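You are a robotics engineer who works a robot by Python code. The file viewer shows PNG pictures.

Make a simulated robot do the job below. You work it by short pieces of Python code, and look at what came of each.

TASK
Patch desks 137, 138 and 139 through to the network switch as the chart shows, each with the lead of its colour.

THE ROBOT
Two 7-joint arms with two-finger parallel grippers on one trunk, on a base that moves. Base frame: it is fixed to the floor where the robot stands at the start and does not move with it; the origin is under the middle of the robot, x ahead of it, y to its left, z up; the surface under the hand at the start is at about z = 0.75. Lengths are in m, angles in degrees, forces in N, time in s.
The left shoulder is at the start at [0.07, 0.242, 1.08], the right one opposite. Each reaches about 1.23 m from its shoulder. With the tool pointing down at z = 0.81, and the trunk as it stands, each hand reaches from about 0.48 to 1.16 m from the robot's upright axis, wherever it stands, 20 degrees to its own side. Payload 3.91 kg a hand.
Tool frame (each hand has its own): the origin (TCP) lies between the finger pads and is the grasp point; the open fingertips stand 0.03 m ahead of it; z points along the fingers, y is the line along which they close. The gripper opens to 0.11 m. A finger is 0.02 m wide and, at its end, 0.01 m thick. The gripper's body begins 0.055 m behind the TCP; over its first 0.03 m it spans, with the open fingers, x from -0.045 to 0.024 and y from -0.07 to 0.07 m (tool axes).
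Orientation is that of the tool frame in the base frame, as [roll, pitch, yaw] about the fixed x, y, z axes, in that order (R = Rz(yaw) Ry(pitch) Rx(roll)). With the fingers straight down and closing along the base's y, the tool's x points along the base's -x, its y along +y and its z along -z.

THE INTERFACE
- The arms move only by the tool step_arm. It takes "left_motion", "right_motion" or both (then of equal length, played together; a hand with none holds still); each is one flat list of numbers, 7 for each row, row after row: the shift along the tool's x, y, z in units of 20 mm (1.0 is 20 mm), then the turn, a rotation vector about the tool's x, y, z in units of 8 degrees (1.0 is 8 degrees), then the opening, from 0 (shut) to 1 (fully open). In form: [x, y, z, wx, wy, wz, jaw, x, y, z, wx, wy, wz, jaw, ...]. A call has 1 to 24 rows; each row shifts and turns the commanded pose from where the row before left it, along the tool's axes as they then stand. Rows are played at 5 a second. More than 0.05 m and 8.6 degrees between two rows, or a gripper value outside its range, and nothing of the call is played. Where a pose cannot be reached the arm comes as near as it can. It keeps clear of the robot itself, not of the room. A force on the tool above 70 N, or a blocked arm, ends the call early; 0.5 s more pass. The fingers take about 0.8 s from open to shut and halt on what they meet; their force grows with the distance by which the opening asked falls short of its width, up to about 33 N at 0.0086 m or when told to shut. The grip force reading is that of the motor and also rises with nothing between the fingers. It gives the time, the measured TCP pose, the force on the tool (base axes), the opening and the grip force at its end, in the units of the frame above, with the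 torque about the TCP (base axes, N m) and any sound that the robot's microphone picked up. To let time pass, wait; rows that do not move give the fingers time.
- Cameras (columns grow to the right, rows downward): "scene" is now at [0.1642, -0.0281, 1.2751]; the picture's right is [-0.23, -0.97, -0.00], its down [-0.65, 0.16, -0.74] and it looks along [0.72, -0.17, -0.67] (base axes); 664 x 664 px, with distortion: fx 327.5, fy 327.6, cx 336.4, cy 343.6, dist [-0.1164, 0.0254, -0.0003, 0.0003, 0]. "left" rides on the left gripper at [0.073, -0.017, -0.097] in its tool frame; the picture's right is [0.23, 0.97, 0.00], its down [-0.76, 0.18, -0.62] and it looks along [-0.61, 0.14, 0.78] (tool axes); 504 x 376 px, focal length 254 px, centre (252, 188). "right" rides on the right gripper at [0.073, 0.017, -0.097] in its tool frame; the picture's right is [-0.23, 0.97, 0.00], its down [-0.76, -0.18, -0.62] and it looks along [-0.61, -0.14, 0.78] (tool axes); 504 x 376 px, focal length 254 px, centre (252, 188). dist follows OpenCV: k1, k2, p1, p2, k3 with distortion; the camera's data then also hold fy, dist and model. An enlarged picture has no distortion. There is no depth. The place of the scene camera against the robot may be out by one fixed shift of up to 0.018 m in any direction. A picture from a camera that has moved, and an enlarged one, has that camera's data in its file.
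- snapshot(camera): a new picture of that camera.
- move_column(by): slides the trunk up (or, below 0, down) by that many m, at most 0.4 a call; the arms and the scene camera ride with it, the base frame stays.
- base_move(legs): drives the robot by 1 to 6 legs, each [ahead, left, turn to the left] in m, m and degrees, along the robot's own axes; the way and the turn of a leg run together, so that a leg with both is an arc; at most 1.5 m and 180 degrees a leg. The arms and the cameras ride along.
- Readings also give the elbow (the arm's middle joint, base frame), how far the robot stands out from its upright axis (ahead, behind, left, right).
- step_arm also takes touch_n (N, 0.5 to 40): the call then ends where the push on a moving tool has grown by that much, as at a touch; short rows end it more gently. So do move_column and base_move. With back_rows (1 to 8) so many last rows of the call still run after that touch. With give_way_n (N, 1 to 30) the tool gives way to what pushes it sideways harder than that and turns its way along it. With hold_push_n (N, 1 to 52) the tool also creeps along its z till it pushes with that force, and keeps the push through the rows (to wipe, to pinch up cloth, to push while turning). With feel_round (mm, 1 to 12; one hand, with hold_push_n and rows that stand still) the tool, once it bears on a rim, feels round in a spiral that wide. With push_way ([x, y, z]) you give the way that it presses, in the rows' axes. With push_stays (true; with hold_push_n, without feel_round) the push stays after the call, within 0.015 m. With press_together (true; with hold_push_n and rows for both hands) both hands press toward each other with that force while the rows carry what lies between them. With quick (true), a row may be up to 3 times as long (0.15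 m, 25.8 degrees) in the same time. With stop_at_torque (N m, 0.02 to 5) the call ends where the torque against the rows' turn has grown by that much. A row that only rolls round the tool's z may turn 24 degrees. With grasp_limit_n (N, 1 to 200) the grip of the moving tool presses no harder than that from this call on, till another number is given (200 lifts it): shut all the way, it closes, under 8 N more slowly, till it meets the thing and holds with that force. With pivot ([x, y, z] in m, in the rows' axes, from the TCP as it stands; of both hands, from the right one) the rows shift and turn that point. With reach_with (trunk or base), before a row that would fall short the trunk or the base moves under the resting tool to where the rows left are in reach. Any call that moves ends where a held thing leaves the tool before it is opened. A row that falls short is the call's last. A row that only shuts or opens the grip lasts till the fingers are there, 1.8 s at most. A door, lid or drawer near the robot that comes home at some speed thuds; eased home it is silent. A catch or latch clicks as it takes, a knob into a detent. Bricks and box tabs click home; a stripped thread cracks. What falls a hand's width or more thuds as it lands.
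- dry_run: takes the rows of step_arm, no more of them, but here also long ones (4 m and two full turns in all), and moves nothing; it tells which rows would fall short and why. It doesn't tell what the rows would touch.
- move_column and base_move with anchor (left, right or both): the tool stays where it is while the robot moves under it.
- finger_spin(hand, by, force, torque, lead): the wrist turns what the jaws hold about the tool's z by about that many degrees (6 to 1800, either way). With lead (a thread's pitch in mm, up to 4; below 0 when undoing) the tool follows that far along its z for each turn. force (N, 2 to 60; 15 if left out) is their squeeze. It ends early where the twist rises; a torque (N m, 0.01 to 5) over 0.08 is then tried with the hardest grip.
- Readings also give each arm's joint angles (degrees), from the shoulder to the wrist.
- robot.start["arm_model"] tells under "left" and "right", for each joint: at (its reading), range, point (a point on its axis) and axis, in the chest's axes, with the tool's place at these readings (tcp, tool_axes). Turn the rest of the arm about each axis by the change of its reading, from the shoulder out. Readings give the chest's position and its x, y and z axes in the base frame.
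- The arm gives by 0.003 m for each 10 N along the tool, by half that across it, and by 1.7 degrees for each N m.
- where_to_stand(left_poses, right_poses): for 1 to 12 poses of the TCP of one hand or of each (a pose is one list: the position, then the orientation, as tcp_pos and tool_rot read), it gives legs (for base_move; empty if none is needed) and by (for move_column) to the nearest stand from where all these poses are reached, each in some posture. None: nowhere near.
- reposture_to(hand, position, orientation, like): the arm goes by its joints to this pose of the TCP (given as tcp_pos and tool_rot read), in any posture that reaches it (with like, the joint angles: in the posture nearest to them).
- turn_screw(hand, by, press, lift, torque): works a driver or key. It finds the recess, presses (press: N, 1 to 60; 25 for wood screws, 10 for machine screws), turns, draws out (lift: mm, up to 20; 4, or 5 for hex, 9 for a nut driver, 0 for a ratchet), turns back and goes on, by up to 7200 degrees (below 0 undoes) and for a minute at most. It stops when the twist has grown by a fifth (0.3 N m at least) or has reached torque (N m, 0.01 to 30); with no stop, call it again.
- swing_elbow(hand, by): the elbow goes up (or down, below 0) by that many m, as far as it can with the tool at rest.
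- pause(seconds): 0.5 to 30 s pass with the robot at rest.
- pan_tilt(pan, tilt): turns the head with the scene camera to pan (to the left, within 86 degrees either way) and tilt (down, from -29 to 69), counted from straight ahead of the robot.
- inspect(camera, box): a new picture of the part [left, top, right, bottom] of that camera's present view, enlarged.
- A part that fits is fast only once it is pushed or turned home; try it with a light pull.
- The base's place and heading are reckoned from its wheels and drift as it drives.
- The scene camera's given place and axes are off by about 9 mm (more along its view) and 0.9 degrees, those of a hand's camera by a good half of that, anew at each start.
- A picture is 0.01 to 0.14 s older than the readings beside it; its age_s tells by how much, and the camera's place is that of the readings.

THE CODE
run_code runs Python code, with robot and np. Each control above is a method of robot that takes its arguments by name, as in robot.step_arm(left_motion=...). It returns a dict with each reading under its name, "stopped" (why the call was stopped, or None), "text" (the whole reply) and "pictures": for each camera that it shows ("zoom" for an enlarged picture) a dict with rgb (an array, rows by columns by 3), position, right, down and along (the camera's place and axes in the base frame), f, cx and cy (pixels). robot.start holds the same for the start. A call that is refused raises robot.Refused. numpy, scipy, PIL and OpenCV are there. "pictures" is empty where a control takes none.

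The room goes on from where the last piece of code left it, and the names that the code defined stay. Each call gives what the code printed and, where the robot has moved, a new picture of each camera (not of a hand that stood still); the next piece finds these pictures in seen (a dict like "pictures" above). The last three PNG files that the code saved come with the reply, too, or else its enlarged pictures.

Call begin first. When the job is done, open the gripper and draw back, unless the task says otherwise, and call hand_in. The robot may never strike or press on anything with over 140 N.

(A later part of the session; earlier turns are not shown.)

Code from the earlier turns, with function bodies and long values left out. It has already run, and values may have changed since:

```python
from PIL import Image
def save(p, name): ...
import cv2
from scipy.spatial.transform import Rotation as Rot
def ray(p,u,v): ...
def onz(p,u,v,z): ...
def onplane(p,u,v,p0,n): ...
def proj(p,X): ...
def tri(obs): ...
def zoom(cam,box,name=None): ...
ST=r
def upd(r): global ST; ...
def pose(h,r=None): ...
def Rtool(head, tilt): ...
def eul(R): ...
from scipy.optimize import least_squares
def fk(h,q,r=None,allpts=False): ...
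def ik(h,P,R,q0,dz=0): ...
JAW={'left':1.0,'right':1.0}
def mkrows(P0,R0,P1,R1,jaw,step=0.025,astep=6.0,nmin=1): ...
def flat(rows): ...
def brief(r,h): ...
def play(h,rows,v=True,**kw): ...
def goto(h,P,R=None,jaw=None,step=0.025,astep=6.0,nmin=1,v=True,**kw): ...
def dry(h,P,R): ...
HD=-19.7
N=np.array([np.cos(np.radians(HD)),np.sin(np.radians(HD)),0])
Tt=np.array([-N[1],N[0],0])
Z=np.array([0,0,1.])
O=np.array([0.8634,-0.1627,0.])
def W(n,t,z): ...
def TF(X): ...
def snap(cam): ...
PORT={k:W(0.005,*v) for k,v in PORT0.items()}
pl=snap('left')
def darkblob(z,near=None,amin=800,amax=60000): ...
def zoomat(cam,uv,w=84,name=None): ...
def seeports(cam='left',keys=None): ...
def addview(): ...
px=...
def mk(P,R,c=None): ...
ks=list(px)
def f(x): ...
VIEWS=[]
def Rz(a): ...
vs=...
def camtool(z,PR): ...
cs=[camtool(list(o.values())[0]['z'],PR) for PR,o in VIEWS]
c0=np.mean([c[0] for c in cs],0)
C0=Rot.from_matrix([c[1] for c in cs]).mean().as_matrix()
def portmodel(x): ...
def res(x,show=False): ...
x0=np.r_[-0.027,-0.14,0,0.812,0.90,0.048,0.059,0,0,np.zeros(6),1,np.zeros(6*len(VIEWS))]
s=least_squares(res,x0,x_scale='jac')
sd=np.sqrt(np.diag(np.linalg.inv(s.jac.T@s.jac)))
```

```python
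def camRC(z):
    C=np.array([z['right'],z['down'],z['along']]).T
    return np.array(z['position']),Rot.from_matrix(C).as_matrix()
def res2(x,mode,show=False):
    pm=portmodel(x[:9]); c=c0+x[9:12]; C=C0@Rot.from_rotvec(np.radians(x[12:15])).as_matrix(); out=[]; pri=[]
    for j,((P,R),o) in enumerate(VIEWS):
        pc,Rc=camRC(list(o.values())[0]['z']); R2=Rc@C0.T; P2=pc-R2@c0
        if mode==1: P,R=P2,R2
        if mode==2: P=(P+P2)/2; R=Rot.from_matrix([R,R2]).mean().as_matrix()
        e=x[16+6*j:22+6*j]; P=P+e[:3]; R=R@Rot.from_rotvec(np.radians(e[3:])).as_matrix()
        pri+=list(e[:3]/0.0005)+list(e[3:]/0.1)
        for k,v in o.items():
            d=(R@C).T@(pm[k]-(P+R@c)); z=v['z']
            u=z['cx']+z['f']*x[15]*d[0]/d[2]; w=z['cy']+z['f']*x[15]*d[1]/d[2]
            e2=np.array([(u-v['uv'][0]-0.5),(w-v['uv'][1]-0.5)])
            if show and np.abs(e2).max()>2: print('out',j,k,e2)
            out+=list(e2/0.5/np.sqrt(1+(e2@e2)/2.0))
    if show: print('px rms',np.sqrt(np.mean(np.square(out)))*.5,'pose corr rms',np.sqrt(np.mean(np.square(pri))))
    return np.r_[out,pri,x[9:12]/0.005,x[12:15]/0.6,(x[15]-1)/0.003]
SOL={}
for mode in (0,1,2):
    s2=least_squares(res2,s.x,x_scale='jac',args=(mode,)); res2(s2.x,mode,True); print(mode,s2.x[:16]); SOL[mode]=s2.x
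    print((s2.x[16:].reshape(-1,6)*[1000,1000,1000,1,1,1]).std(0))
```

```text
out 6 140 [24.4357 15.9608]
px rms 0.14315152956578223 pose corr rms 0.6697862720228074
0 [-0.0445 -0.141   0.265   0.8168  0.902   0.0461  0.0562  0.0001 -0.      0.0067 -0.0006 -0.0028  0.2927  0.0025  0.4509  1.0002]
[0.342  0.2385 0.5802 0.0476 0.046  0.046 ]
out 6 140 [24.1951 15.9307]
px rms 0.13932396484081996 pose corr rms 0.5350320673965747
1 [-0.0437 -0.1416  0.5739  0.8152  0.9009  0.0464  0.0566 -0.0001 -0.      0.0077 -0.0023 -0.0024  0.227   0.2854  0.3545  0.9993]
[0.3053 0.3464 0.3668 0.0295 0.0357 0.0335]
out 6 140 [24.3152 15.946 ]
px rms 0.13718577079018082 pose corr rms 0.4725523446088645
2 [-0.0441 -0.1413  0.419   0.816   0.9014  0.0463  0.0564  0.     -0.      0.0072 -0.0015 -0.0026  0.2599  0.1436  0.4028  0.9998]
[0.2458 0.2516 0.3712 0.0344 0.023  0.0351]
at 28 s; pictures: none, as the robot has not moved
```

```python
xs=SOL[2]; PORT=portmodel(xs[:9]); cT=c0+xs[9:12]; CT=C0@Rot.from_rotvec(np.radians(xs[12:15])).as_matrix()
O=W(xs[0],xs[1],0); HD=HD+xs[2]
N=np.array([np.cos(np.radians(HD)),np.sin(np.radians(HD)),0]); Tt=np.array([-N[1],N[0],0])
print(O,HD,{k:TF(v) for k,v in PORT.items()},cT)
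def fix(p,avg=True):
    pc,Rc=camRC(p); R=Rc@C0.T; P=pc-R@c0
    if avg:
        P1,R1=pose('left')
        if np.linalg.norm(P1-P)<0.004: P=(P+P1)/2; R=Rot.from_matrix([R,R1]).mean().as_matrix()
    q=dict(p); C=R@CT; q.update(position=P+R@cT,right=C[:,0],down=C[:,1],along=C[:,2],P=P,R=R,cx=p['cx']-0.5,cy=p['cy']-0.5); return q
def lsnap(): return fix(snap('left'))
def lzoom(X,w=84,name=None,p=None):
    p=p or lsnap(); return fix(zoomat('left',proj(p,X),w,name))
# commanded pose tracking
CMD={h:pose(h) for h in ('left','right')}
def sync(h): CMD[h]=pose(h)
def goto(h,P,R=None,jaw=None,step=0.025,astep=6.0,nmin=1,v=True,**kw):
    P0,R0=CMD[h]
    if R is None: R=R0
    if jaw is not None: JAW[h]=jaw
    P=np.array(P,float)
    r=play(h,mkrows(P0,R0,P,R,JAW[h],step,astep,nmin),v=False,**kw)
    P1,R1=pose(h); e=P1-P; ea=np.degrees(Rot.from_matrix(R1@R.T).as_rotvec())
    if r['stopped'] or np.linalg.norm(e)>0.005: sync(h)
    else: CMD[h]=(P,R)
    if v or r['stopped'] or np.linalg.norm(e)>0.005: rep(r,h,f"err(n,t,z)mm={np.round([e@N*1e3,e@Tt*1e3,e[2]*1e3],1)} ea={ea.round(1)}")
    return r
def rep(r,h='left',s=''):
    F=np.array(r[h+'_ft_force'])
    print(f"t={r['clock']} {h} TF={TF(r[h+'_tcp_pos'])} {s} F(n,t,z)={np.round([F@N,F@Tt,F[2]],1)} w={r[h+'_width']} g={r[h+'_gripper_force']} q={np.round(r[h+'_joint angles']).astype(int)} stop={r['stopped']}")
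    extra=[l for l in r['text'].split('\n') if not any(l.startswith(k) for k in ('clock','left_','right_','trunk travel','robot x','stands out','chest','head pan','left joints allow','right joints allow'))]
    if extra: print('   >>',extra)
def draw(p,pts,name,lines=(),rot=False,col=(255,0,255)):
    im=np.ascontiguousarray(p['rgb'].astype(np.uint8)).copy()
    for X in pts:
        u,v=proj(p,X); cv2.circle(im,(int(round(u*16)),int(round(v*16))),32,col,1,cv2.LINE_AA,4)
    for a,b in lines:
        cv2.line(im,tuple(int(round(x*16)) for x in proj(p,a)),tuple(int(round(x*16)) for x in proj(p,b)),col,1,cv2.LINE_AA,4)
    if rot: im=im[::-1,::-1]
    if name: Image.fromarray(im).save(name)
    return im
r=goto('left',W(-0.12,-0.10,0.87),Rtool(HD,20),jaw=0.3)
r=upd(robot.pause(seconds=0.6))
p=lsnap(); w=ST['left_width']/2
tips=[p['P']+p['R']@np.array([x,y,0.03]) for x in(-.01,.01) for y in(-w,w,-w-.01,w+.01)]
z=lzoom(p['P']+p['R']@[0,0,0.02],140); draw(z,tips,'a.png')
```

```text
[ 0.7743 -0.2809  0.    ] -19.280975708621245 {'1': array([-0.    ,  0.0926,  0.816 ]), '2': array([0.    , 0.0463, 0.816 ]), '3': array([0.   , 0.   , 0.816]), '4': array([-0.    , -0.0463,  0.816 ]), '5': array([ 0.    , -0.0926,  0.816 ]), '137': array([0.    , 0.0845, 0.9014]), '138': array([0.    , 0.0282, 0.9014]), '139': array([ 0.    , -0.0282,  0.9014]), '140': array([ 0.    , -0.0846,  0.9014])} [ 0.0801 -0.0184 -0.0997]
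t=29.3 left TF=[-0.1209 -0.0998  0.8713] err(n,t,z)mm=[-0.9  0.2  1.3] ea=[ 0.1 -0.1 -0.2] F(n,t,z)=[-0.1 -0.   0. ] w=0.0326 g=0.0 q=[  93   -2  -95   98 -108   81  -96] stop=None
at 30 s; pictures: scene, left, a.png
```

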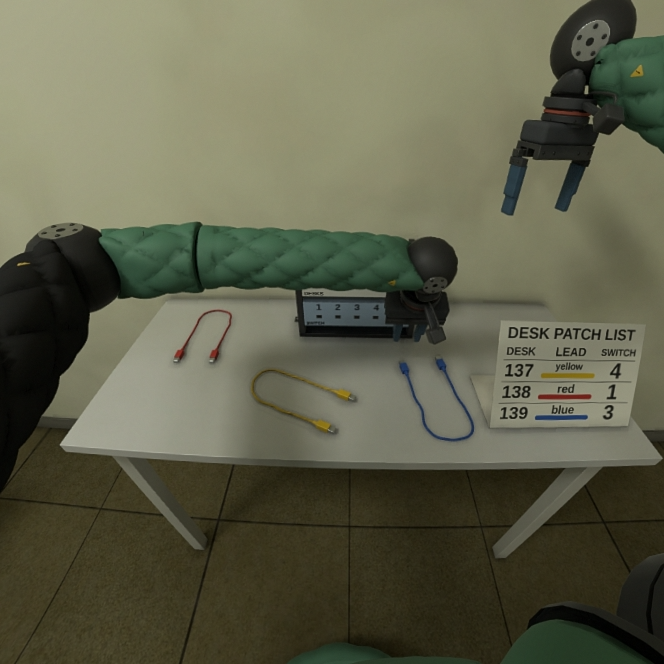

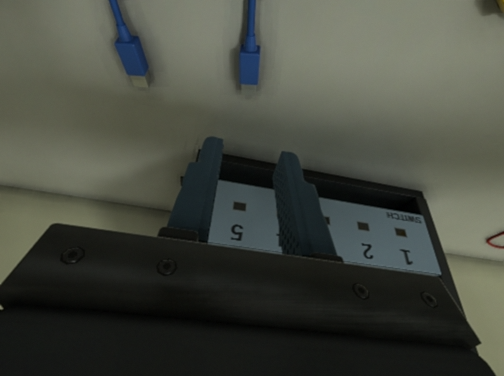

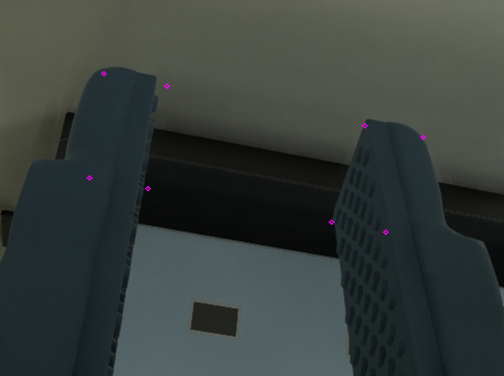

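```python
p=lsnap(); B1=onz(p,249,68,0.765); print(TF(B1))
PV=[lzoom(B1,84)]
for (n_,t_,z_,h_,ti) in [(-0.085,-0.115,0.83,0,20),(-0.10,-0.08,0.83,-45,25),(-0.06,-0.11,0.85,-10,0)]:
    r=goto('left',W(n_,t_,z_),Rtool(HD+h_,ti),jaw=0.5); upd(robot.pause(seconds=0.6))
    PV.append(lzoom(B1,84))
im=np.vstack([np.hstack([PV[0]['rgb'],PV[1]['rgb']]),np.hstack([PV[2]['rgb'],PV[3]['rgb']])]); Image.fromarray(im).save('a.png')
```

```text
[-0.1185 -0.1094  0.765 ]
t=30.8 left TF=[-0.0847 -0.115   0.8318] err(n,t,z)mm=[0.3 0.  1.8] ea=[ 0.2  0.  -0.2] F(n,t,z)=[-1.1  0.1  0. ] w=0.0547 g=0.1 q=[  91   -5  -97   92 -110   78  -99] stop=None
t=33.5 left TF=[-0.0992 -0.082   0.8313] err(n,t,z)mm=[ 0.8 -2.   1.3] ea=[0.3 0.1 0.2] F(n,t,z)=[-0.2 -0.5  0. ] w=0.0547 g=0.0 q=[  90    4  -97   99 -106   62 -145] stop=None
t=36.0 left TF=[-0.0592 -0.1096  0.8516] err(n,t,z)mm=[0.8 0.4 1.6] ea=[0.1 0.2 0.1] F(n,t,z)=[-0.4  0.4  0.1] w=0.0547 g=0.1 q=[  92   -8  -96   79  -87   84 -123] stop=None
at 37 s; pictures: scene, left, a.png
```

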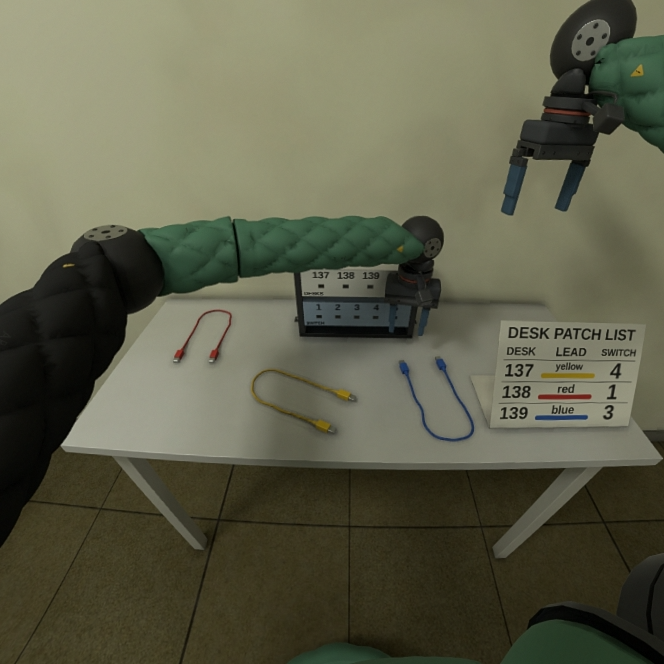

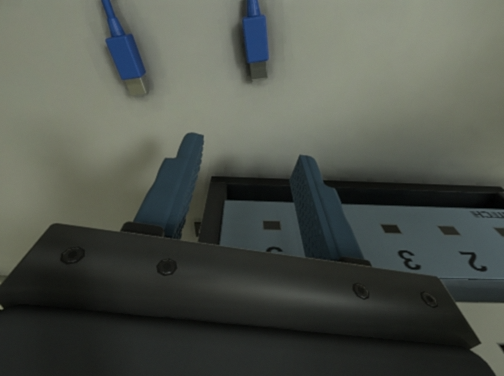

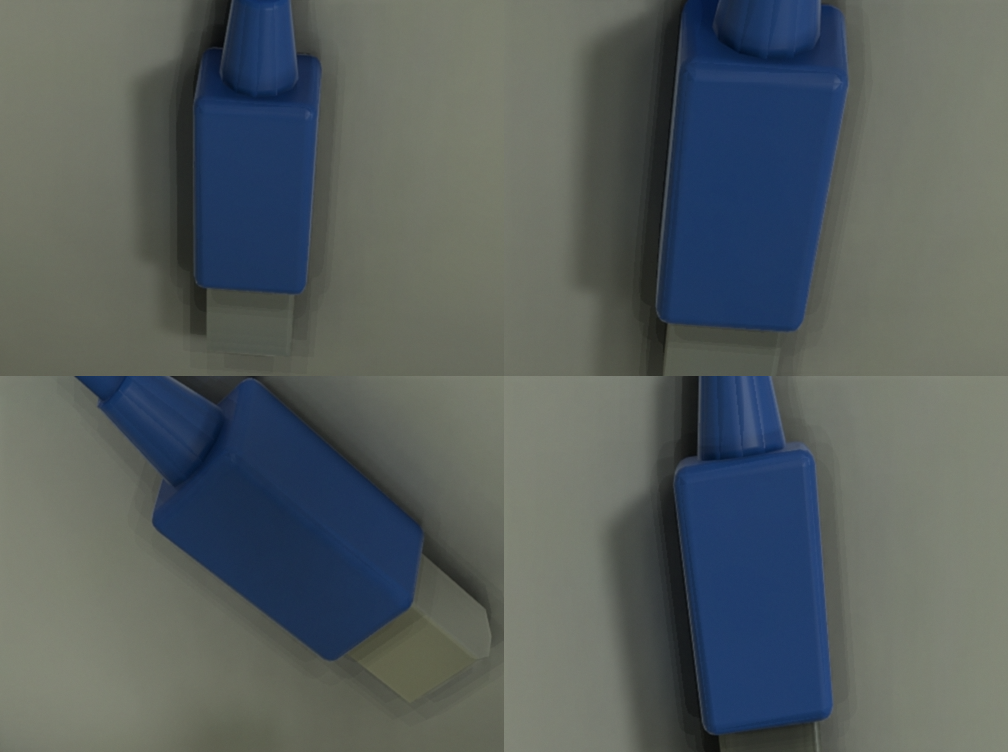

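```python
from scipy.ndimage import map_coordinates
def cscore(rgb,col):
    a=cv2.GaussianBlur(rgb.astype(np.float32),(0,0),0.8); R,G,B=a[...,0],a[...,1],a[...,2]; s=R+G+B+15
    if col=='blue': return (B-G)/s/0.11
    if col=='yellow': return ((R+G)/2-B)/s/0.19
    if col=='red': return (R-G)/s/0.13
SPH=np.array([[np.cos(a)*np.cos(b),np.sin(a)*np.cos(b),np.sin(b)] for a in np.linspace(0,np.pi/2,4) for b in np.linspace(0,np.pi/2,4)])
SG=np.array([[i,j,k] for i in(-1,1) for j in(-1,1) for k in(-1,1)])
def boxpts(dim,r=0.0012):
    return np.concatenate([s*(np.array(dim)/2-r+SPH*r) for s in SG])
def projv(p,X):
    d=np.asarray(X)-p['position']; z=d@p['along']
    return np.c_[p['cx']+p['f']*(d@p['right'])/z,p['cy']+p['f']*(d@p['down'])/z]
def hull(uv): return uv[cv2.convexHull(uv.astype(np.float32),returnPoints=False)[:,0]]
def conepts(dim): return np.array([[-dim[0]/2-dx,r*np.cos(a),r*np.sin(a)] for dx,r in((0,.0052),(0.013,.0038),(0.03,.0038)) for a in np.linspace(0,6.28,12)])
def outline(h,sp=6):
    c=h.mean(0); P=[];Nn=[]
    for a,b in zip(h,np.roll(h,-1,0)):
        L=np.linalg.norm(b-a)
        if L<sp*1.5: continue
        n=np.array([b[1]-a[1],a[0]-b[0]])/L
        if n@(a-c)<0: n=-n
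        for s in np.arange(sp/2,L,sp): P.append(a+(b-a)*s/L);Nn.append(n)
    return np.array(P),np.array(Nn)
def edges(p,sc,X,R,dim,rng,excl=None):
    h=hull(projv(p,X+boxpts(dim)@R.T)); P,Nn=outline(h)
    ch=hull(projv(p,X+conepts(dim)@R.T)).astype(np.float32)
    H,Wd=sc.shape; E=[];EN=[]; ss=np.arange(-rng,rng+.01,0.5)
    for a,n in zip(P,Nn):
        if not(3<a[0]<Wd-3 and 3<a[1]<H-3): continue
        if cv2.pointPolygonTest(ch,(float(a[0]),float(a[1])),True)>-5: continue
        if excl is not None and excl(a): continue
        q=a+ss[:,None]*n; v=map_coordinates(sc,[q[:,1],q[:,0]],order=1,mode='nearest')-1
        i=np.where((v[:-1]>0)&(v[1:]<=0))[0]
        if len(i)==0: continue
        i=i[np.argmin(np.abs(ss[i]))]; E.append(a+n*(ss[i]+0.5*v[i]/(v[i]-v[i+1]))); EN.append(n)
    return np.array(E).reshape(-1,2),np.array(EN).reshape(-1,2)
def sdist(h,E):
    c=h.mean(0); e=np.roll(h,-1,0)-h; L=np.linalg.norm(e,axis=1); ok=L>1e-3; n=np.c_[e[:,1],-e[:,0]][ok]/L[ok,None]; hh=h[ok]
    n*=np.sign(((hh-c)*n).sum(1))[:,None]
    return (E@n.T-(hh*n).sum(1)).max(1)
def fitbox(views,col,x0,unpack,prior=None,rngs=(40,25,12,6,4),excl=None,v=True):
    scs=[cscore(p['rgb'],col) for p in views]; x=np.array(x0,float)
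    for rng in rngs:
        X,R,dim=unpack(x); Es=[edges(p,sc,X,R,dim,rng,excl[i] if excl else None)[0] for i,(p,sc) in enumerate(zip(views,scs))]
        def f(x):
            X,R,dim=unpack(x); pts=X+boxpts(dim)@R.T
            d=np.concatenate([sdist(hull(projv(p,pts)),E) for p,E in zip(views,Es) if len(E)])
            s=max(1.0,rng/5); d=d/np.sqrt(1+np.abs(d)/s)
            return np.r_[d,prior(x)] if prior else d
        s=least_squares(f,x,diff_step=None,x_scale='jac'); x=s.x
    if v: print('fit rms',round(float(np.sqrt(np.mean(s.fun**2))),2),'n',[len(E) for E in Es])
    return x
def Rp(h,pit=0,rol=0): return Rot.from_euler('ZYX',[HD+h,pit,rol],degrees=True).as_matrix()
NOSE=[0.012,0.0117,0.008]
def drawplug(p,X,R,dim,name=None,extra=(),rot=False):
    L=[]
    def bx(c,d):
        for a in SG:
            for b in SG:
                if np.abs(a-b).sum()==2 and tuple(a)<tuple(b): L.append((X+R@(c+a*np.array(d)/2),X+R@(c+b*np.array(d)/2)))
    bx(np.zeros(3),dim); bx(np.array([dim[0]/2+NOSE[0]/2,0,0]),NOSE)
    return draw(p,[],name,L+list(extra),rot=rot)
def tile(ims,name,nc=2):
    ims=list(ims)
    while len(ims)%nc: ims.append(np.zeros_like(ims[0]))
    Image.fromarray(np.vstack([np.hstack(ims[i:i+nc]) for i in range(0,len(ims),nc)])).save(name)
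# coarse: centroid triangulation
cen=[]
for p in PV:
    m=(cscore(p['rgb'],'blue')>1).astype(np.uint8); dt=cv2.distanceTransform(m,cv2.DIST_L2,5); m2=cv2.dilate((dt>0.8*dt.max()).astype(np.uint8),None)
    yy,xx=np.nonzero(m2); cen.append((p,xx.mean(),yy.mean()))
X,e=tri(cen); print(TF(X),e)
up=lambda x:(W(*(x[:3]/1000)),Rp(*x[3:6]),x[6:9]/1000)
x=fitbox(PV,'blue',np.r_[TF(X)*1000,10,0,0,25,14,12],up,prior=lambda x:x[4:6]/3); print(x)
tile([drawplug(p,*up(x)) for p in PV],'a.png')
```

```text
[-0.116  -0.1097  0.7548] [np.float64(0.0006658738355696385), np.float64(0.0008664614462448576), np.float64(0.00030785575942305385), np.float64(0.00019631859940775847)]
fit rms 0.76 n [63, 94, 107, 102]
[-114.8198 -109.6618  754.8139   10.2672   -0.0869    0.7649   25.7578   14.759    12.4808]
at 37 s; pictures: a.png
```

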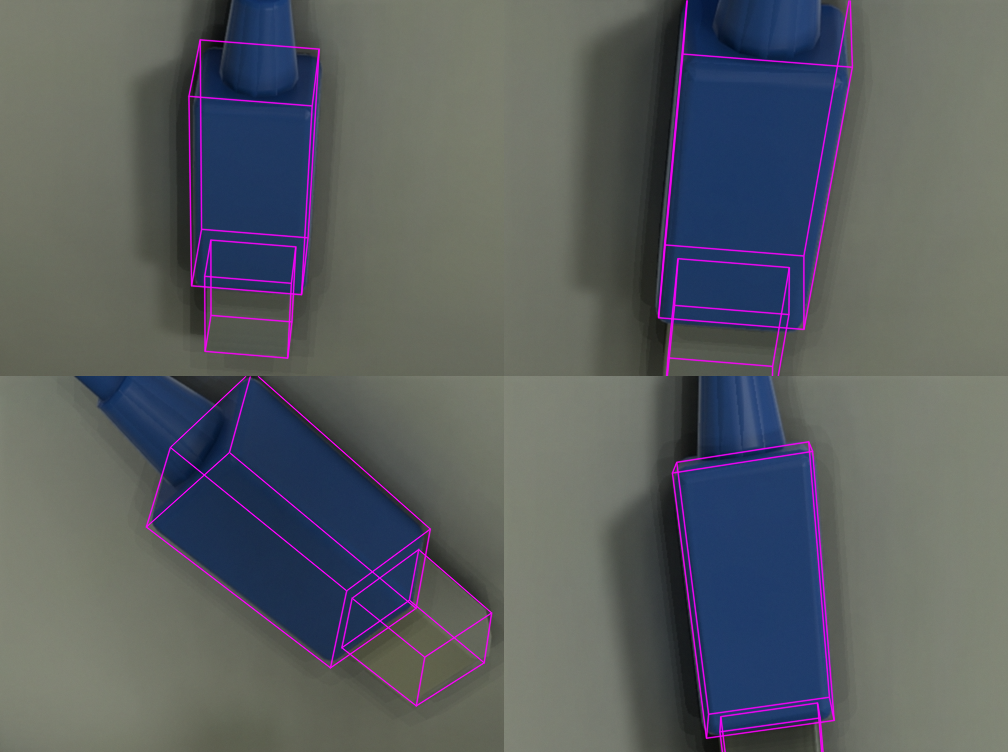

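```python
DIM=np.array([25.8,14.8,12.5])/1000; ZP=0.7548
r=goto('left',W(-0.12,-0.06,0.85),Rtool(HD,20),jaw=0.25)
r=goto('left',W(-0.12,-0.04,0.80),Rtool(HD,35))
r=goto('left',W(-0.12,-0.04,0.785),step=0.004)
r=upd(robot.pause(seconds=0.6)); rep(r)
r=goto('left',W(-0.12,-0.04,0.774),step=0.0005,touch_n=2.5)
r=upd(robot.pause(seconds=0.6)); rep(r)
zt=lzoom(W(-0.11,-0.04,0.75),140,'a.png')
r=goto('left',W(-0.12,-0.04,0.85),step=0.01)
```

```text
t=37.9 left TF=[-0.1193 -0.0595  0.853 ] err(n,t,z)mm=[0.7 0.5 3. ] ea=[0.1 0.2 0.2] F(n,t,z)=[-1.2  0.  -0.6] w=0.0277 g=0.1 q=[  96    1 -100  101 -107   76  -96] stop=None
t=38.8 left TF=[-0.1198 -0.0397  0.8015] err(n,t,z)mm=[0.2 0.3 1.5] ea=[-0.   0.1 -0.1] F(n,t,z)=[-0.2 -0.1  0. ] w=0.0277 g=0.0 q=[  95    3 -107  107 -128   72  -84] stop=None
t=40.1 left TF=[-0.1213 -0.0393  0.7869] err(n,t,z)mm=[-1.3  0.7  1.9] ea=[ 0.   0.1 -0. ] F(n,t,z)=[0.8 0.3 0.2] w=0.0277 g=0.1 q=[  94    3 -108  106 -129   72  -84] stop=None
t=40.7 left TF=[-0.1213 -0.0392  0.7869]  F(n,t,z)=[-1.   0.3  0.2] w=0.0277 g=0.0 q=[  94    3 -108  106 -129   72  -84] stop=None
t=44.1 left TF=[-0.1204 -0.0401  0.7807] err(n,t,z)mm=[-0.4 -0.1  6.7] ea=[ 0.   0.1 -0. ] F(n,t,z)=[-0.2 -0.6 -0.5] w=0.0277 g=0.1 q=[  93    2 -108  106 -129   72  -84] stop=stopped in row 15 (left hand): the force on the tool changed by as much as was asked; the commanded pose now lies on the row's line, as far along as the tool got
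   >> ["stopped in row 15 (left hand): the force on the tool changed by as much as was asked; the commanded pose now lies on the row's line, as far along as the tool got"]
t=44.7 left TF=[-0.1203 -0.0402  0.7807]  F(n,t,z)=[-0.2  0.2  0.7] w=0.0277 g=0.1 q=[  93    2 -108  106 -129   72  -84] stop=None
t=46.7 left TF=[-0.1185 -0.0405  0.8505] err(n,t,z)mm=[ 1.5 -0.5  0.5] ea=[0. 0. 0.] F(n,t,z)=[-0.1  0.1  0.6] w=0.0277 g=0.1 q=[  98    4 -104  108 -124   73  -86] stop=None
at 47 s; pictures: scene, left, a.png
```

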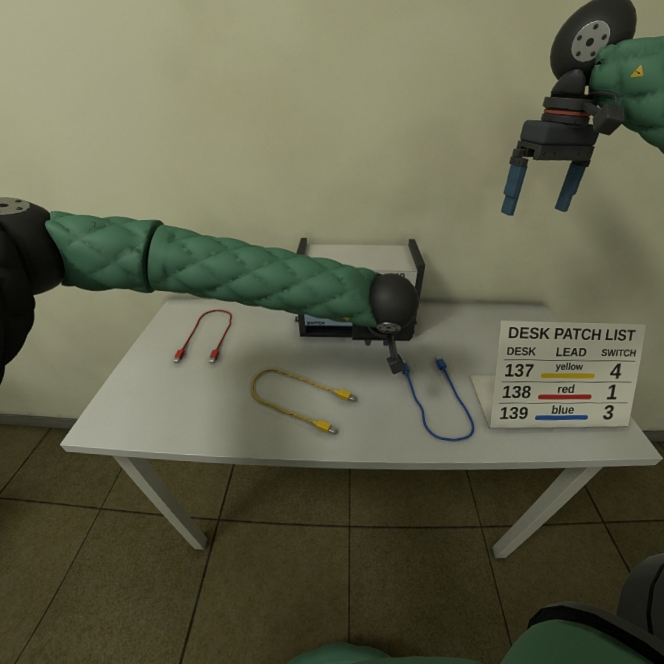

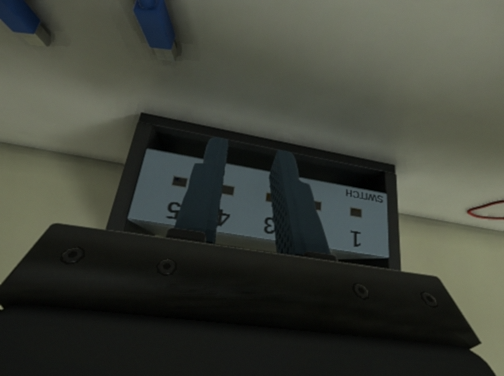

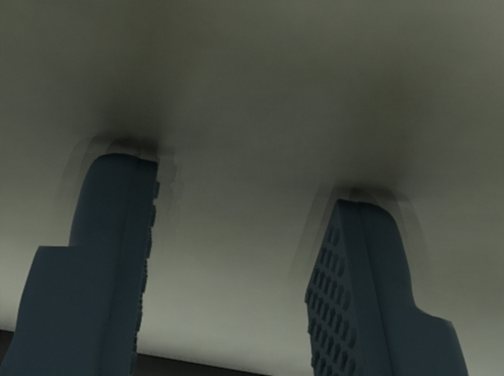

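```python
ZT=0.7797  # TCP height at touch with tilt 35
r=goto('left',W(-0.2,0.0,0.95),Rtool(HD,35))
r=goto('left',W(-0.25,0.15,1.08),Rtool(HD-30,35))
q=np.array(ST['left_joint angles']); qb=q.copy(); qb[4]+=180; qb[5]*=-1; qb[6]+=180; print(qb)
P,R=CMD['left']
try:
    r=upd(robot.reposture_to(hand='left',position=list(P),orientation=list(eul(R)),like=list(qb))); rep(r); print(pose('left')[0]-P)
except robot.Refused as e: print('refused',e)
```

```text
t=48.4 left TF=[-0.1997 -0.0009  0.9504] err(n,t,z)mm=[ 0.3 -0.9  0.4] ea=[-0.   0.1 -0.1] F(n,t,z)=[0.4 0.  0. ] w=0.0277 g=0.0 q=[ 105   10  -99  120 -116   79  -84] stop=None
t=50.6 left TF=[-0.2469  0.1489  1.0804] err(n,t,z)mm=[ 3.1 -1.1  0.4] ea=[ 0.3 -0.1 -0. ] F(n,t,z)=[-0.3  0.1  0.4] w=0.0277 g=0.0 q=[ 110   36  -90  129  -96   65 -130] stop=None
[110.3  35.5 -90.2 129.1  83.5 -64.6  50.4]
t=56.2 left TF=[-0.2496  0.1495  1.0795]  F(n,t,z)=[ 0.7 -0.4 -0.8] w=0.0277 g=0.1 q=[111  36 -92 130  84 -63  50] stop=None
[ 0.0002 -0.0006 -0.0005]
at 56 s; pictures: scene, left
```

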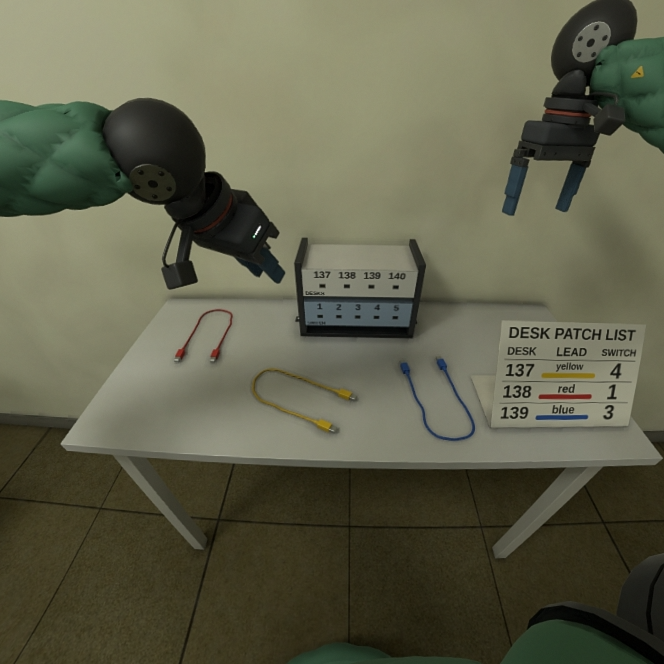

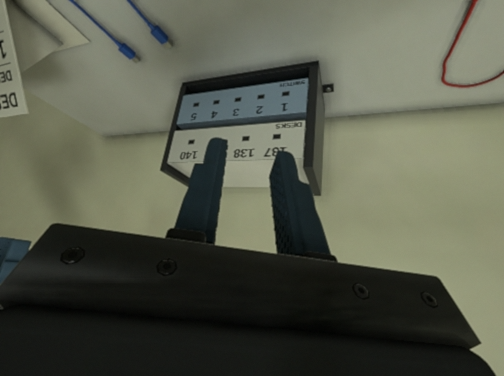

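```python
sync('left'); CMD['left']=(P,R)
def ssnap(): return snap('scene')
ps=ssnap(); zs=zoom('scene',[300,230,420,350])
sp={}
g=zs['rgb'].astype(np.float32).mean(2)
approx={'137':(322,286),'138':(350,286),'139':(372,287),'140':(397,287),'1':(319,316),'2':(339,316),'3':(358,316),'4':(377,316),'5':(396,316)}
approx['137']=(323,286);approx['138']=(347,286)
for k,uv in approx.items():
    o,d=ray(ps,*uv); b=darkblob(zs,near=proj(zs,o+d),amin=150,amax=2000)
    if b is not None: sp[k]=b[1]; print(k,round(b[0],1),end='; ')
zb=zoomat('scene',(404,367),110); m=(cscore(zb['rgb'],'blue')>1).astype(np.uint8); m[:,420:]=0; dt=cv2.distanceTransform(m,cv2.DIST_L2,5); yy,xx=np.nonzero(dt>0.7*dt.max()); bb=(xx.mean(),yy.mean())
B1=W(-0.1148,-0.1097,ZP)
SC=np.zeros(6)
def sfix(p,x=None):
    x=SC if x is None else x
    pc,Rc=camRC(p); C=Rc@Rot.from_rotvec(np.radians(x[3:])).as_matrix(); q=dict(p); q.update(position=pc+x[:3],right=C[:,0],down=C[:,1],along=C[:,2]); return q
f=lambda x:np.r_[np.concatenate([proj(sfix(zs,x),PORT[k])-sp[k] for k in sp]),proj(sfix(zb,x),B1)-bb,x[:3]/0.015,x[3:]/0.9]
s=least_squares(f,np.zeros(6),x_scale='jac'); SC=s.x; print(SC,np.abs(s.fun).max())
ps=sfix(ps)
for n,(u,v) in dict(redL=(179,354),redR=(215,354),y1=(344,394),y1n=(355,398),y2=(323,425),y2n=(335,430),ybend=(254,388),b2=(441,364),redbend=(218,311),chartBL=(492,427),chartBack=(472,375),tabFL=(61,445),tabFR=(660,462)).items():
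    print(n,TF(onz(ps,u,v,ZP)))
print('chart top left',TF(onplane(ps,501,320,onz(ps,492,427,.749),Tt)))
```

```text
137 3.3; 138 1.5; 139 4.2; 140 6.9; 1 6.3; 2 3.1; 3 5.1; 4 7.3; 5 9.6; [-0.0052  0.0058 -0.0042 -1.1539 -0.3499 -0.2089] 1.2820693910496141
redL [-0.082   0.4409  0.7548]
redR [-0.0789  0.3482  0.7548]
y1 [-0.1973  0.0304  0.7548]
y1n [-0.2078  0.0072  0.7548]
y2 [-0.2785  0.0701  0.7548]
y2n [-0.2895  0.0465  0.7548]
ybend [-0.1866  0.2261  0.7548]
b2 [-0.0989 -0.1972  0.7548]
redbend [0.1081 0.3998 0.7548]
chartBL [-0.2788 -0.2621  0.7548]
chartBack [-0.1343 -0.262   0.7548]
tabFL [-0.3563  0.5808  0.7548]
tabFR [-0.3643 -0.5706  0.7548]
chart top left [-0.1599 -0.2653  0.9276]
at 56 s; pictures: 188_zoom.png, 189_zoom.png
```

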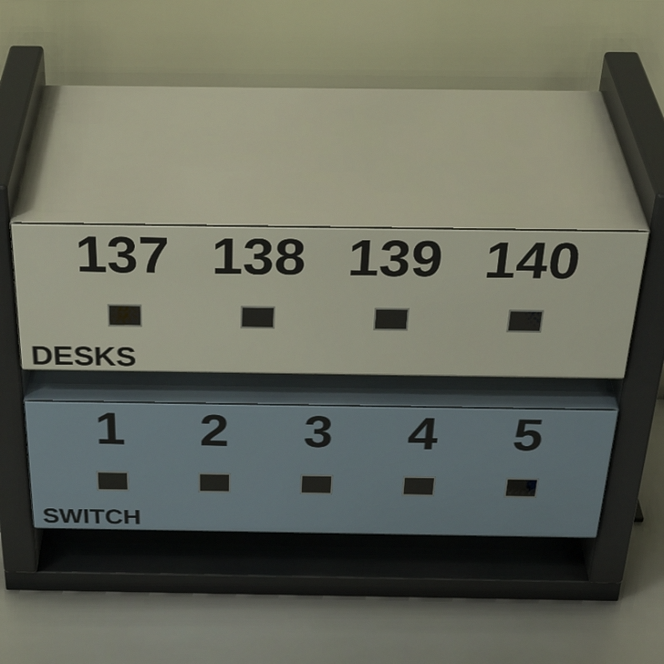

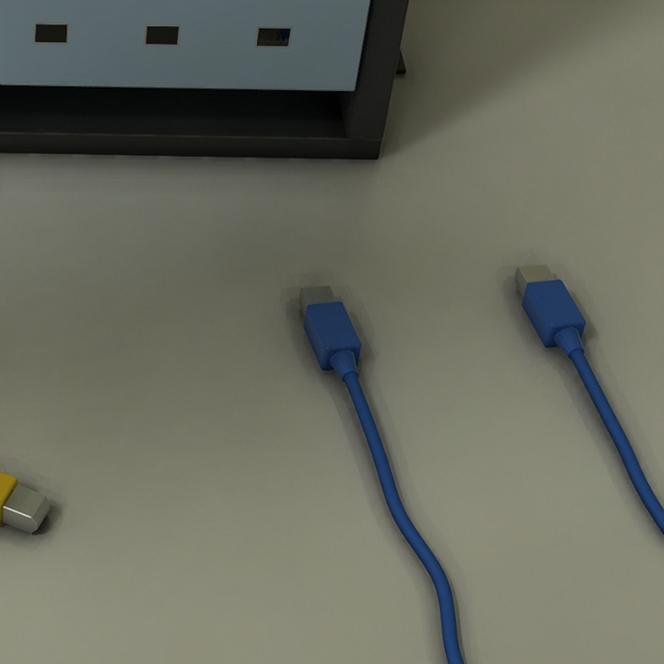

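```python
def grasp_pose(X,h,dz=0.0,tilt=35):
    Rh=Rp(h); P=X+Rh@np.array([-0.016,0,0]); P[2]=ZT+0.0017+dz
    return P,Rtool(HD+h,tilt)
def locate(X,h,col,name='a.png',w=100,free=False,extra=()):
    upd(robot.pause(seconds=0.5)); p=lzoom(X,w); views=list(extra)+[p]
    # coarse centre
    m=(cscore(p['rgb'],col)>1).astype(np.uint8); dt=cv2.distanceTransform(m,cv2.DIST_L2,5); yy,xx=np.nonzero(dt>0.85*dt.max()); X=onz(p,xx.mean(),yy.mean(),X[2])
    p=lzoom(X,84); views[-1]=p
    up=lambda x:(W(*(x[:3]/1000)),Rp(*x[3:6]),DIM)
    pri=(lambda x:np.r_[(x[2]-ZP*1000)/5,x[4:6]/20]) if free else (lambda x:np.r_[(x[2]-ZP*1000)/0.1,x[4:6]/0.5])
    x=fitbox(views,col,np.r_[TF(X)*1000,h,0,0],up,prior=pri); print('plug',x.round(2))
    drawplug(p,*up(x),name=name); return up(x)[0],x[3],x,p
Y1=W(-0.1973,0.0304,ZP); h=-114
P,R=grasp_pose(Y1,h,0.15); dry('left',P,R)
r=goto('left',P,R,jaw=0.4); print(TF(r['left_elbow']))
P,R=grasp_pose(Y1,h,0.04); r=goto('left',P,R); print(TF(r['left_elbow']))
Y1,h,x,pa=locate(Y1,h,'yellow')
```

```text
every row is in reach
t=59.5 left TF=[-0.1904  0.0456  0.9326] err(n,t,z)mm=[0.4 0.5 1.2] ea=[0.1 0.2 0.2] F(n,t,z)=[ 0.6  0.4 -0.4] w=0.0437 g=0.0 q=[ 88  21 -86 105 116 -71 -53] stop=None
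[-0.3977  0.5801  1.0676]
t=61.0 left TF=[-0.1911  0.0441  0.8201] err(n,t,z)mm=[-0.4 -0.9 -1.3] ea=[0.1 0.2 0.3] F(n,t,z)=[-0.2  0.5  0.2] w=0.0437 g=0.0 q=[ 82  21 -92 104 110 -66 -56] stop=None
[-0.4036  0.578   1.0079]
fit rms 0.54 n [94]
plug [-197.56   30.25  754.76 -114.87   -0.51    0.59]
at 61 s; pictures: scene, left, a.png
```

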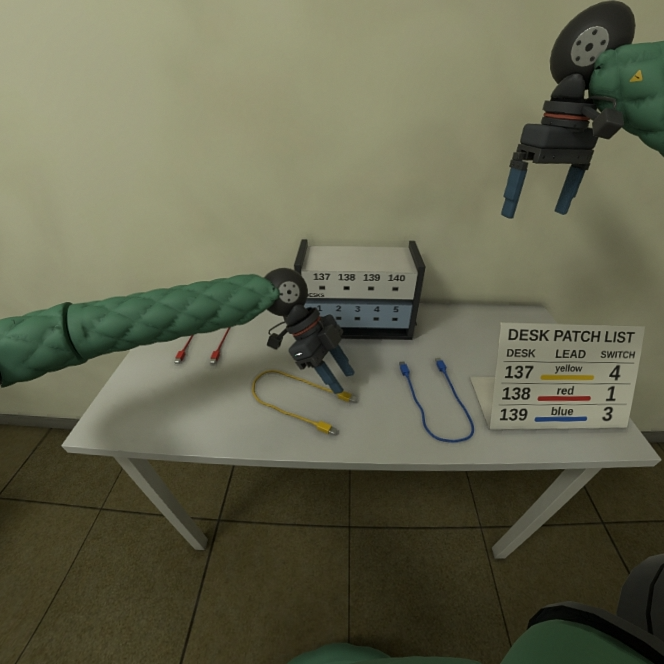

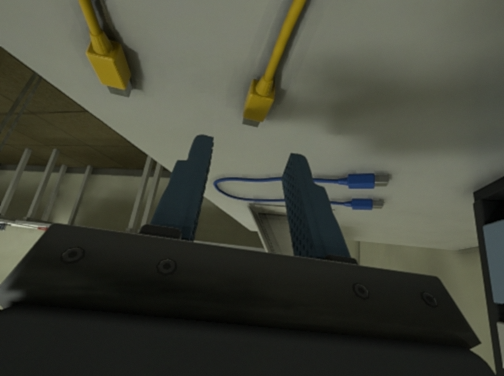

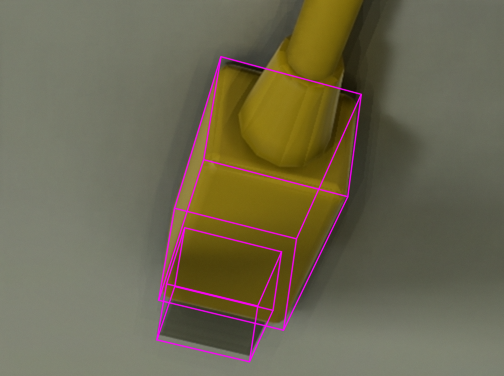

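```python
P,R=grasp_pose(Y1,h,0.008); r=goto('left',P,R,jaw=0.3,step=0.01)
P,R=grasp_pose(Y1,h,0.0); r=goto('left',P,R,step=0.002,touch_n=4)
Y1b,hb,x,pb=locate(Y1,h,'yellow','a.png')
def rel(X,Rx,p):
    return p['R'].T@(X-p['P']), p['R'].T@Rx
print('in tool',rel(Y1b,Rp(*x[3:6]),pb)[0])
def jaw(v,n=3,h='left',**kw):
    JAW[h]=v; r=play(h,[[0,0,0,0,0,0,v]]*n,v=False,**kw); rep(r,h); return r
r=jaw(0.18,2); r=jaw(0.0,4)
pz=lzoom(Y1,100,'b.png')
```

```text
t=62.6 left TF=[-0.1906  0.0449  0.7902] err(n,t,z)mm=[0.3 0.1 0.8] ea=[ 0.4  0.1 -0.1] F(n,t,z)=[-0.1  0.4  0. ] w=0.0326 g=0.1 q=[ 80  20 -92 103 108 -66 -58] stop=None
t=64.0 left TF=[-0.1903  0.0438  0.7819] err(n,t,z)mm=[ 0.5 -1.   0.5] ea=[0.4 0.1 0. ] F(n,t,z)=[-0.2 -0.2 -0.2] w=0.0326 g=0.0 q=[ 79  20 -92 103 108 -66 -58] stop=None
fit rms 0.84 n [80]
plug [-197.74   28.15  755.   -115.68   -2.03   -0.42]
in tool [0.001  0.0002 0.0321]
t=65.3 left TF=[-0.1905  0.0436  0.7817]  F(n,t,z)=[0.4 0.4 0.4] w=0.0196 g=0.1 q=[ 79  20 -92 103 108 -66 -59] stop=None
t=66.5 left TF=[-0.1907  0.0441  0.7813]  F(n,t,z)=[ 0.7 -0.1  0.4] w=0.0141 g=32.8 q=[ 79  20 -92 103 108 -65 -59] stop=None
at 67 s; pictures: scene, left, a.png, b.png
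```

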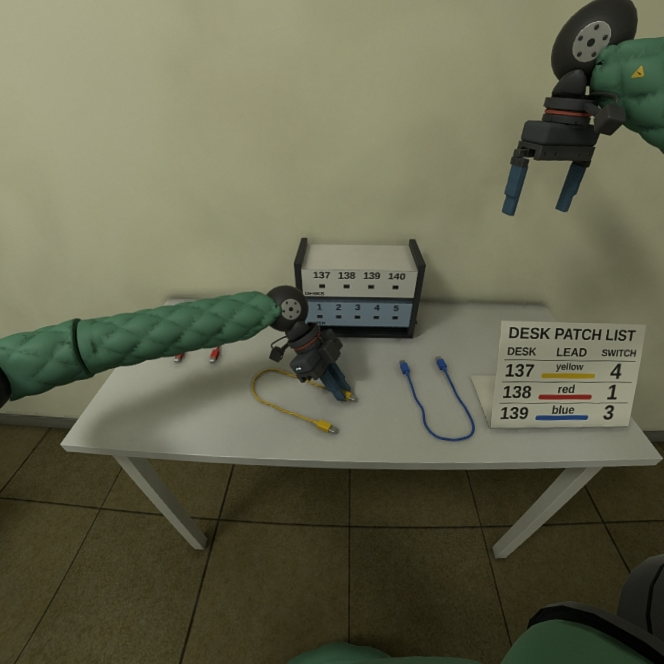

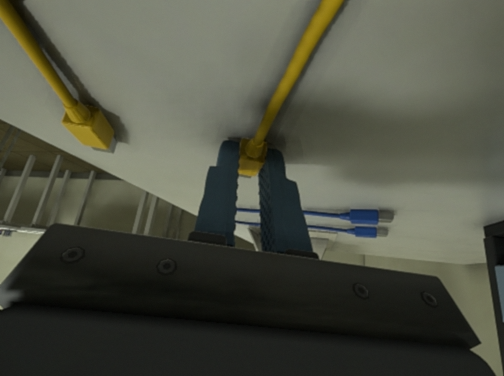

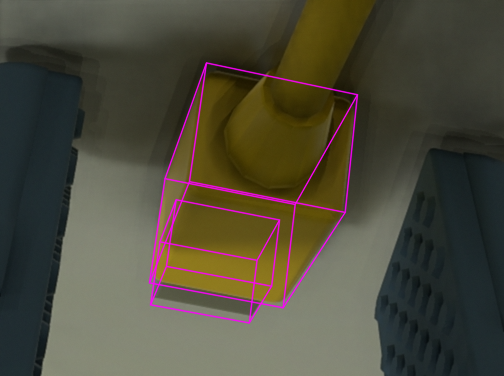

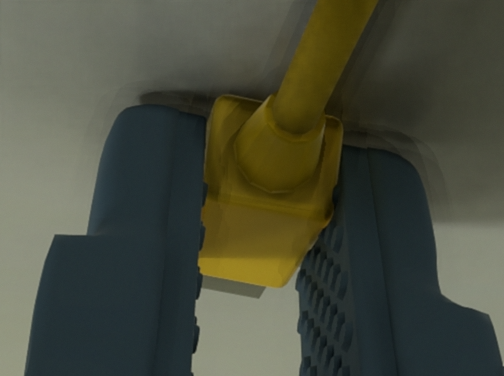

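```python
REF=pz
def sethold(X,h):
    global HX,HR
    P,R=pose('left'); HX=R.T@(X-P); HX[1]=0; HR=Rtool(0,35).T.copy(); print('hold',HX)
sethold((Y1+Y1b)/2,h)
def plug_to(X,h=0,pit=0,rol=0,**kw):
    R=Rp(h,pit,rol)@HR.T; return goto('left',X-R@HX,R,**kw)
r=plug_to(Y1+[0,0,0.04],h,step=0.01)
r=plug_to(W(-0.18,-0.01,0.81),-65,step=0.012,astep=5)
r=plug_to(W(-0.075,-0.0463,0.816),0,step=0.012,astep=5)
upd(robot.pause(seconds=0.6))
def held():
    P,R=pose('left'); return P+R@HX,R@HR
pz=lzoom(held()[0],100,'b.png')
```

```text
hold [0.0018 0.     0.0311]
t=67.7 left TF=[-0.1916  0.0455  0.8225] err(n,t,z)mm=[-1.   0.4  1.3] ea=[-0.2 -0.1  0. ] F(n,t,z)=[ 0.  -0.3 -0.6] w=0.0141 g=33.2 q=[ 82  21 -91 104 110 -67 -57] stop=None
t=70.2 left TF=[-0.1858  0.0044  0.8366] err(n,t,z)mm=[ 1.1 -0.4  0.2] ea=[0.1 0.1 0. ] F(n,t,z)=[ 0.3 -0.3  0.1] w=0.0141 g=33.2 q=[ 88  20 -97 115  76 -49  14] stop=None
t=73.4 left TF=[-0.0906 -0.0461  0.8443] err(n,t,z)mm=[0.8 0.2 1.9] ea=[ 0.1  0.2 -0. ] F(n,t,z)=[-0.1  0.2 -1. ] w=0.0141 g=33.4 q=[ 86   4 -94 104  50 -82  84] stop=None
at 74 s; pictures: scene, left, b.png
```

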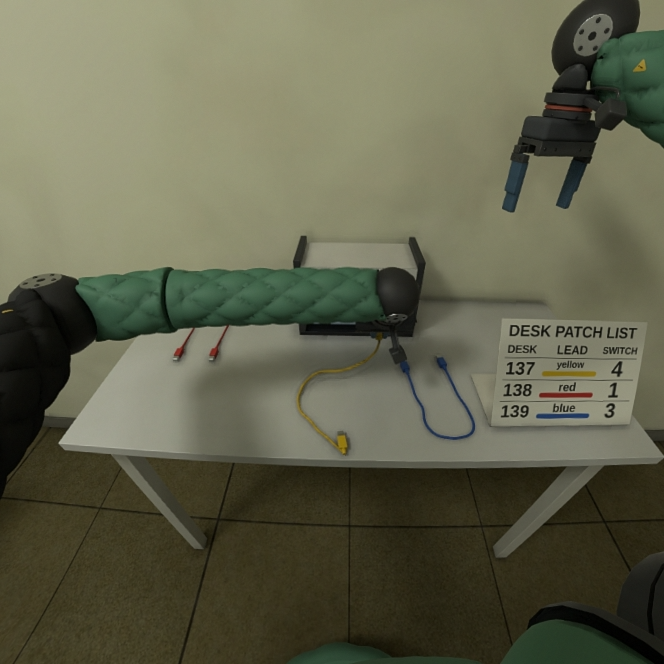

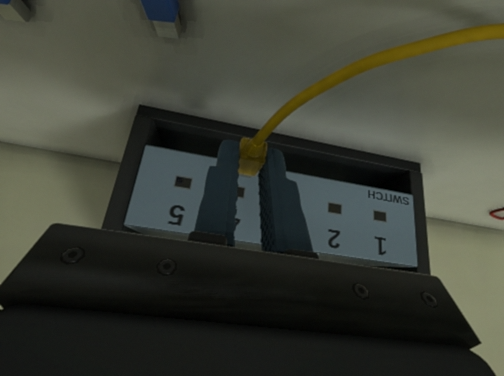

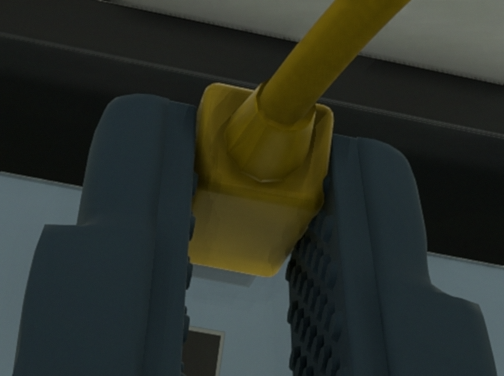

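```python
def withpose(p,P,R):
    q=dict(p); C=R@CT; q.update(position=P+R@cT,right=C[:,0],down=C[:,1],along=C[:,2],P=P,R=R); return q
def portquad(k,w=0.0127,h=0.009): return np.array([PORT[k]+a*w/2*Tt+b*h/2*Z for a,b in((-1,-1),(1,-1),(1,1),(-1,1))])
def pnp(v=True):
    p=lsnap(); obs=[]
    for k in PORT:
        uv=proj(p,PORT[k])
        if not(15<uv[0]<489 and 15<uv[1]<260): continue
        z=fix(zoomat('left',uv)); b=darkblob(z,near=proj(z,PORT[k]))
        if b is None or b[0]>40: continue
        ea=cv2.contourArea(projv(z,portquad(k)).astype(np.float32))
        if abs(b[2]/ea-1)<0.08: obs.append((k,z,b[1],b[2]/ea))
    def up(x): return p['P']+x[:3]/1000,Rot.from_rotvec(np.radians(x[3:])).as_matrix()@p['R']
    f=lambda x:np.concatenate([(projv(withpose(z,*up(x)),portquad(k)).mean(0)-uv)/0.5 for k,z,uv,a in obs]+[x[:3]/0.6,x[3:]/0.1])
    s=least_squares(f,np.zeros(6))
    if v: print('pnp',[(o[0],round(o[3],2)) for o in obs],s.x.round(2),'max res',np.abs(s.fun[:-6]).max().round(1) if obs else None)
    return up(s.x)
def fithold(col,name='a.png'):
    global HX,HR
    p=lzoom(held()[0],84); P,R=p['P'],p['R']; L=R@Rtool(0,35).T
    up=lambda x:(P+R@HX+L@x[:3]/1000,R@HR@Rot.from_euler('ZYX',x[3:6],degrees=True).as_matrix(),DIM)
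    x=fitbox([p],col,np.zeros(6),up,prior=lambda x:np.r_[x[:3]/[.3,.5,.15],x[3:]/[.1,.3,.15]],rngs=(12,8,5,4)); print('hold corr',x.round(2))
    X,Rx,_=up(x); drawplug(p,X,Rx,DIM,name); return R.T@(X-P),R.T@Rx
Pn,Rn=pnp()
hx,hr=fithold('yellow')
print(TF(Pn+Rn@hx))
```

```text
pnp [('1', np.float64(1.05)), ('2', np.float64(1.05)), ('5', np.float64(1.05))] [-0.65 -0.22 -1.5  -0.01  0.08 -0.  ] max res 0.2
fit rms 0.68 n [55]
hold corr [ 0.34 -0.93  0.09 -0.04 -0.1   0.06]
[-0.074  -0.0481  0.8156]
at 74 s; pictures: a.png
```

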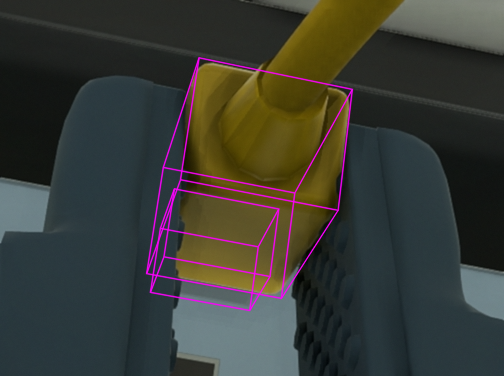

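```python
HX,HR=hx,hr
def servo(k,n,it=3,tol=0.0004,name='a.png'):
    tgt=PORT[k]+n*N
    for i in range(it+1):
        Pn,Rn=pnp(); X=Pn+Rn@HX; Rx=Rn@HR; e=tgt-X; er=Rot.from_matrix(Rp(0)@Rx.T).as_rotvec()
        print(' plug err mm',(np.array([e@N,e@Tt,e[2]])*1000).round(2),'deg',np.degrees([er@N,er@Tt,er[2]]).round(2))
        if i==it or (np.hypot(e@Tt,e[2])<tol and abs(e@N)<0.001 and np.degrees(np.linalg.norm(er))<0.6): break
        P0,R0=CMD['left']; R1=Rot.from_rotvec(er).as_matrix()@R0
        r=goto('left',P0+R0@HX+e-R1@HX,R1,step=0.005,nmin=2,v=False,touch_n=5); upd(robot.pause(seconds=0.5))
        if r['stopped']: break
    z=withpose(lzoom(X+N*0.015,84),Pn,Rn); q=portquad(k)
    tile([z['rgb'][::-1,::-1],drawplug(z,X,Rx,DIM,None,[(q[i],q[(i+1)%4]) for i in range(4)],rot=True)],name)
servo('4',-0.031)
```

```text
pnp [('1', np.float64(1.05)), ('2', np.float64(1.05)), ('5', np.float64(1.05))] [-0.65 -0.22 -1.5  -0.01  0.08 -0.  ] max res 0.2
 plug err mm [42.97  1.86  0.36] deg [-0.05 -0.01  0.22]
pnp [('1', np.float64(1.05)), ('2', np.float64(1.06)), ('5', np.float64(1.05))] [ 0.42 -0.43  0.12 -0.04  0.   -0.01] max res 0.2
 plug err mm [ 0.99 -0.55 -0.85] deg [-0.04  0.06  0.23]
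pnp [('1', np.float64(1.05)), ('2', np.float64(1.05)), ('5', np.float64(1.05))] [ 0.27 -0.47 -0.37 -0.03  0.01 -0.02] max res 0.2
 plug err mm [ 0.53  0.05 -0.13] deg [-0.09  0.01 -0.29]
at 78 s; pictures: scene, left, a.png
```

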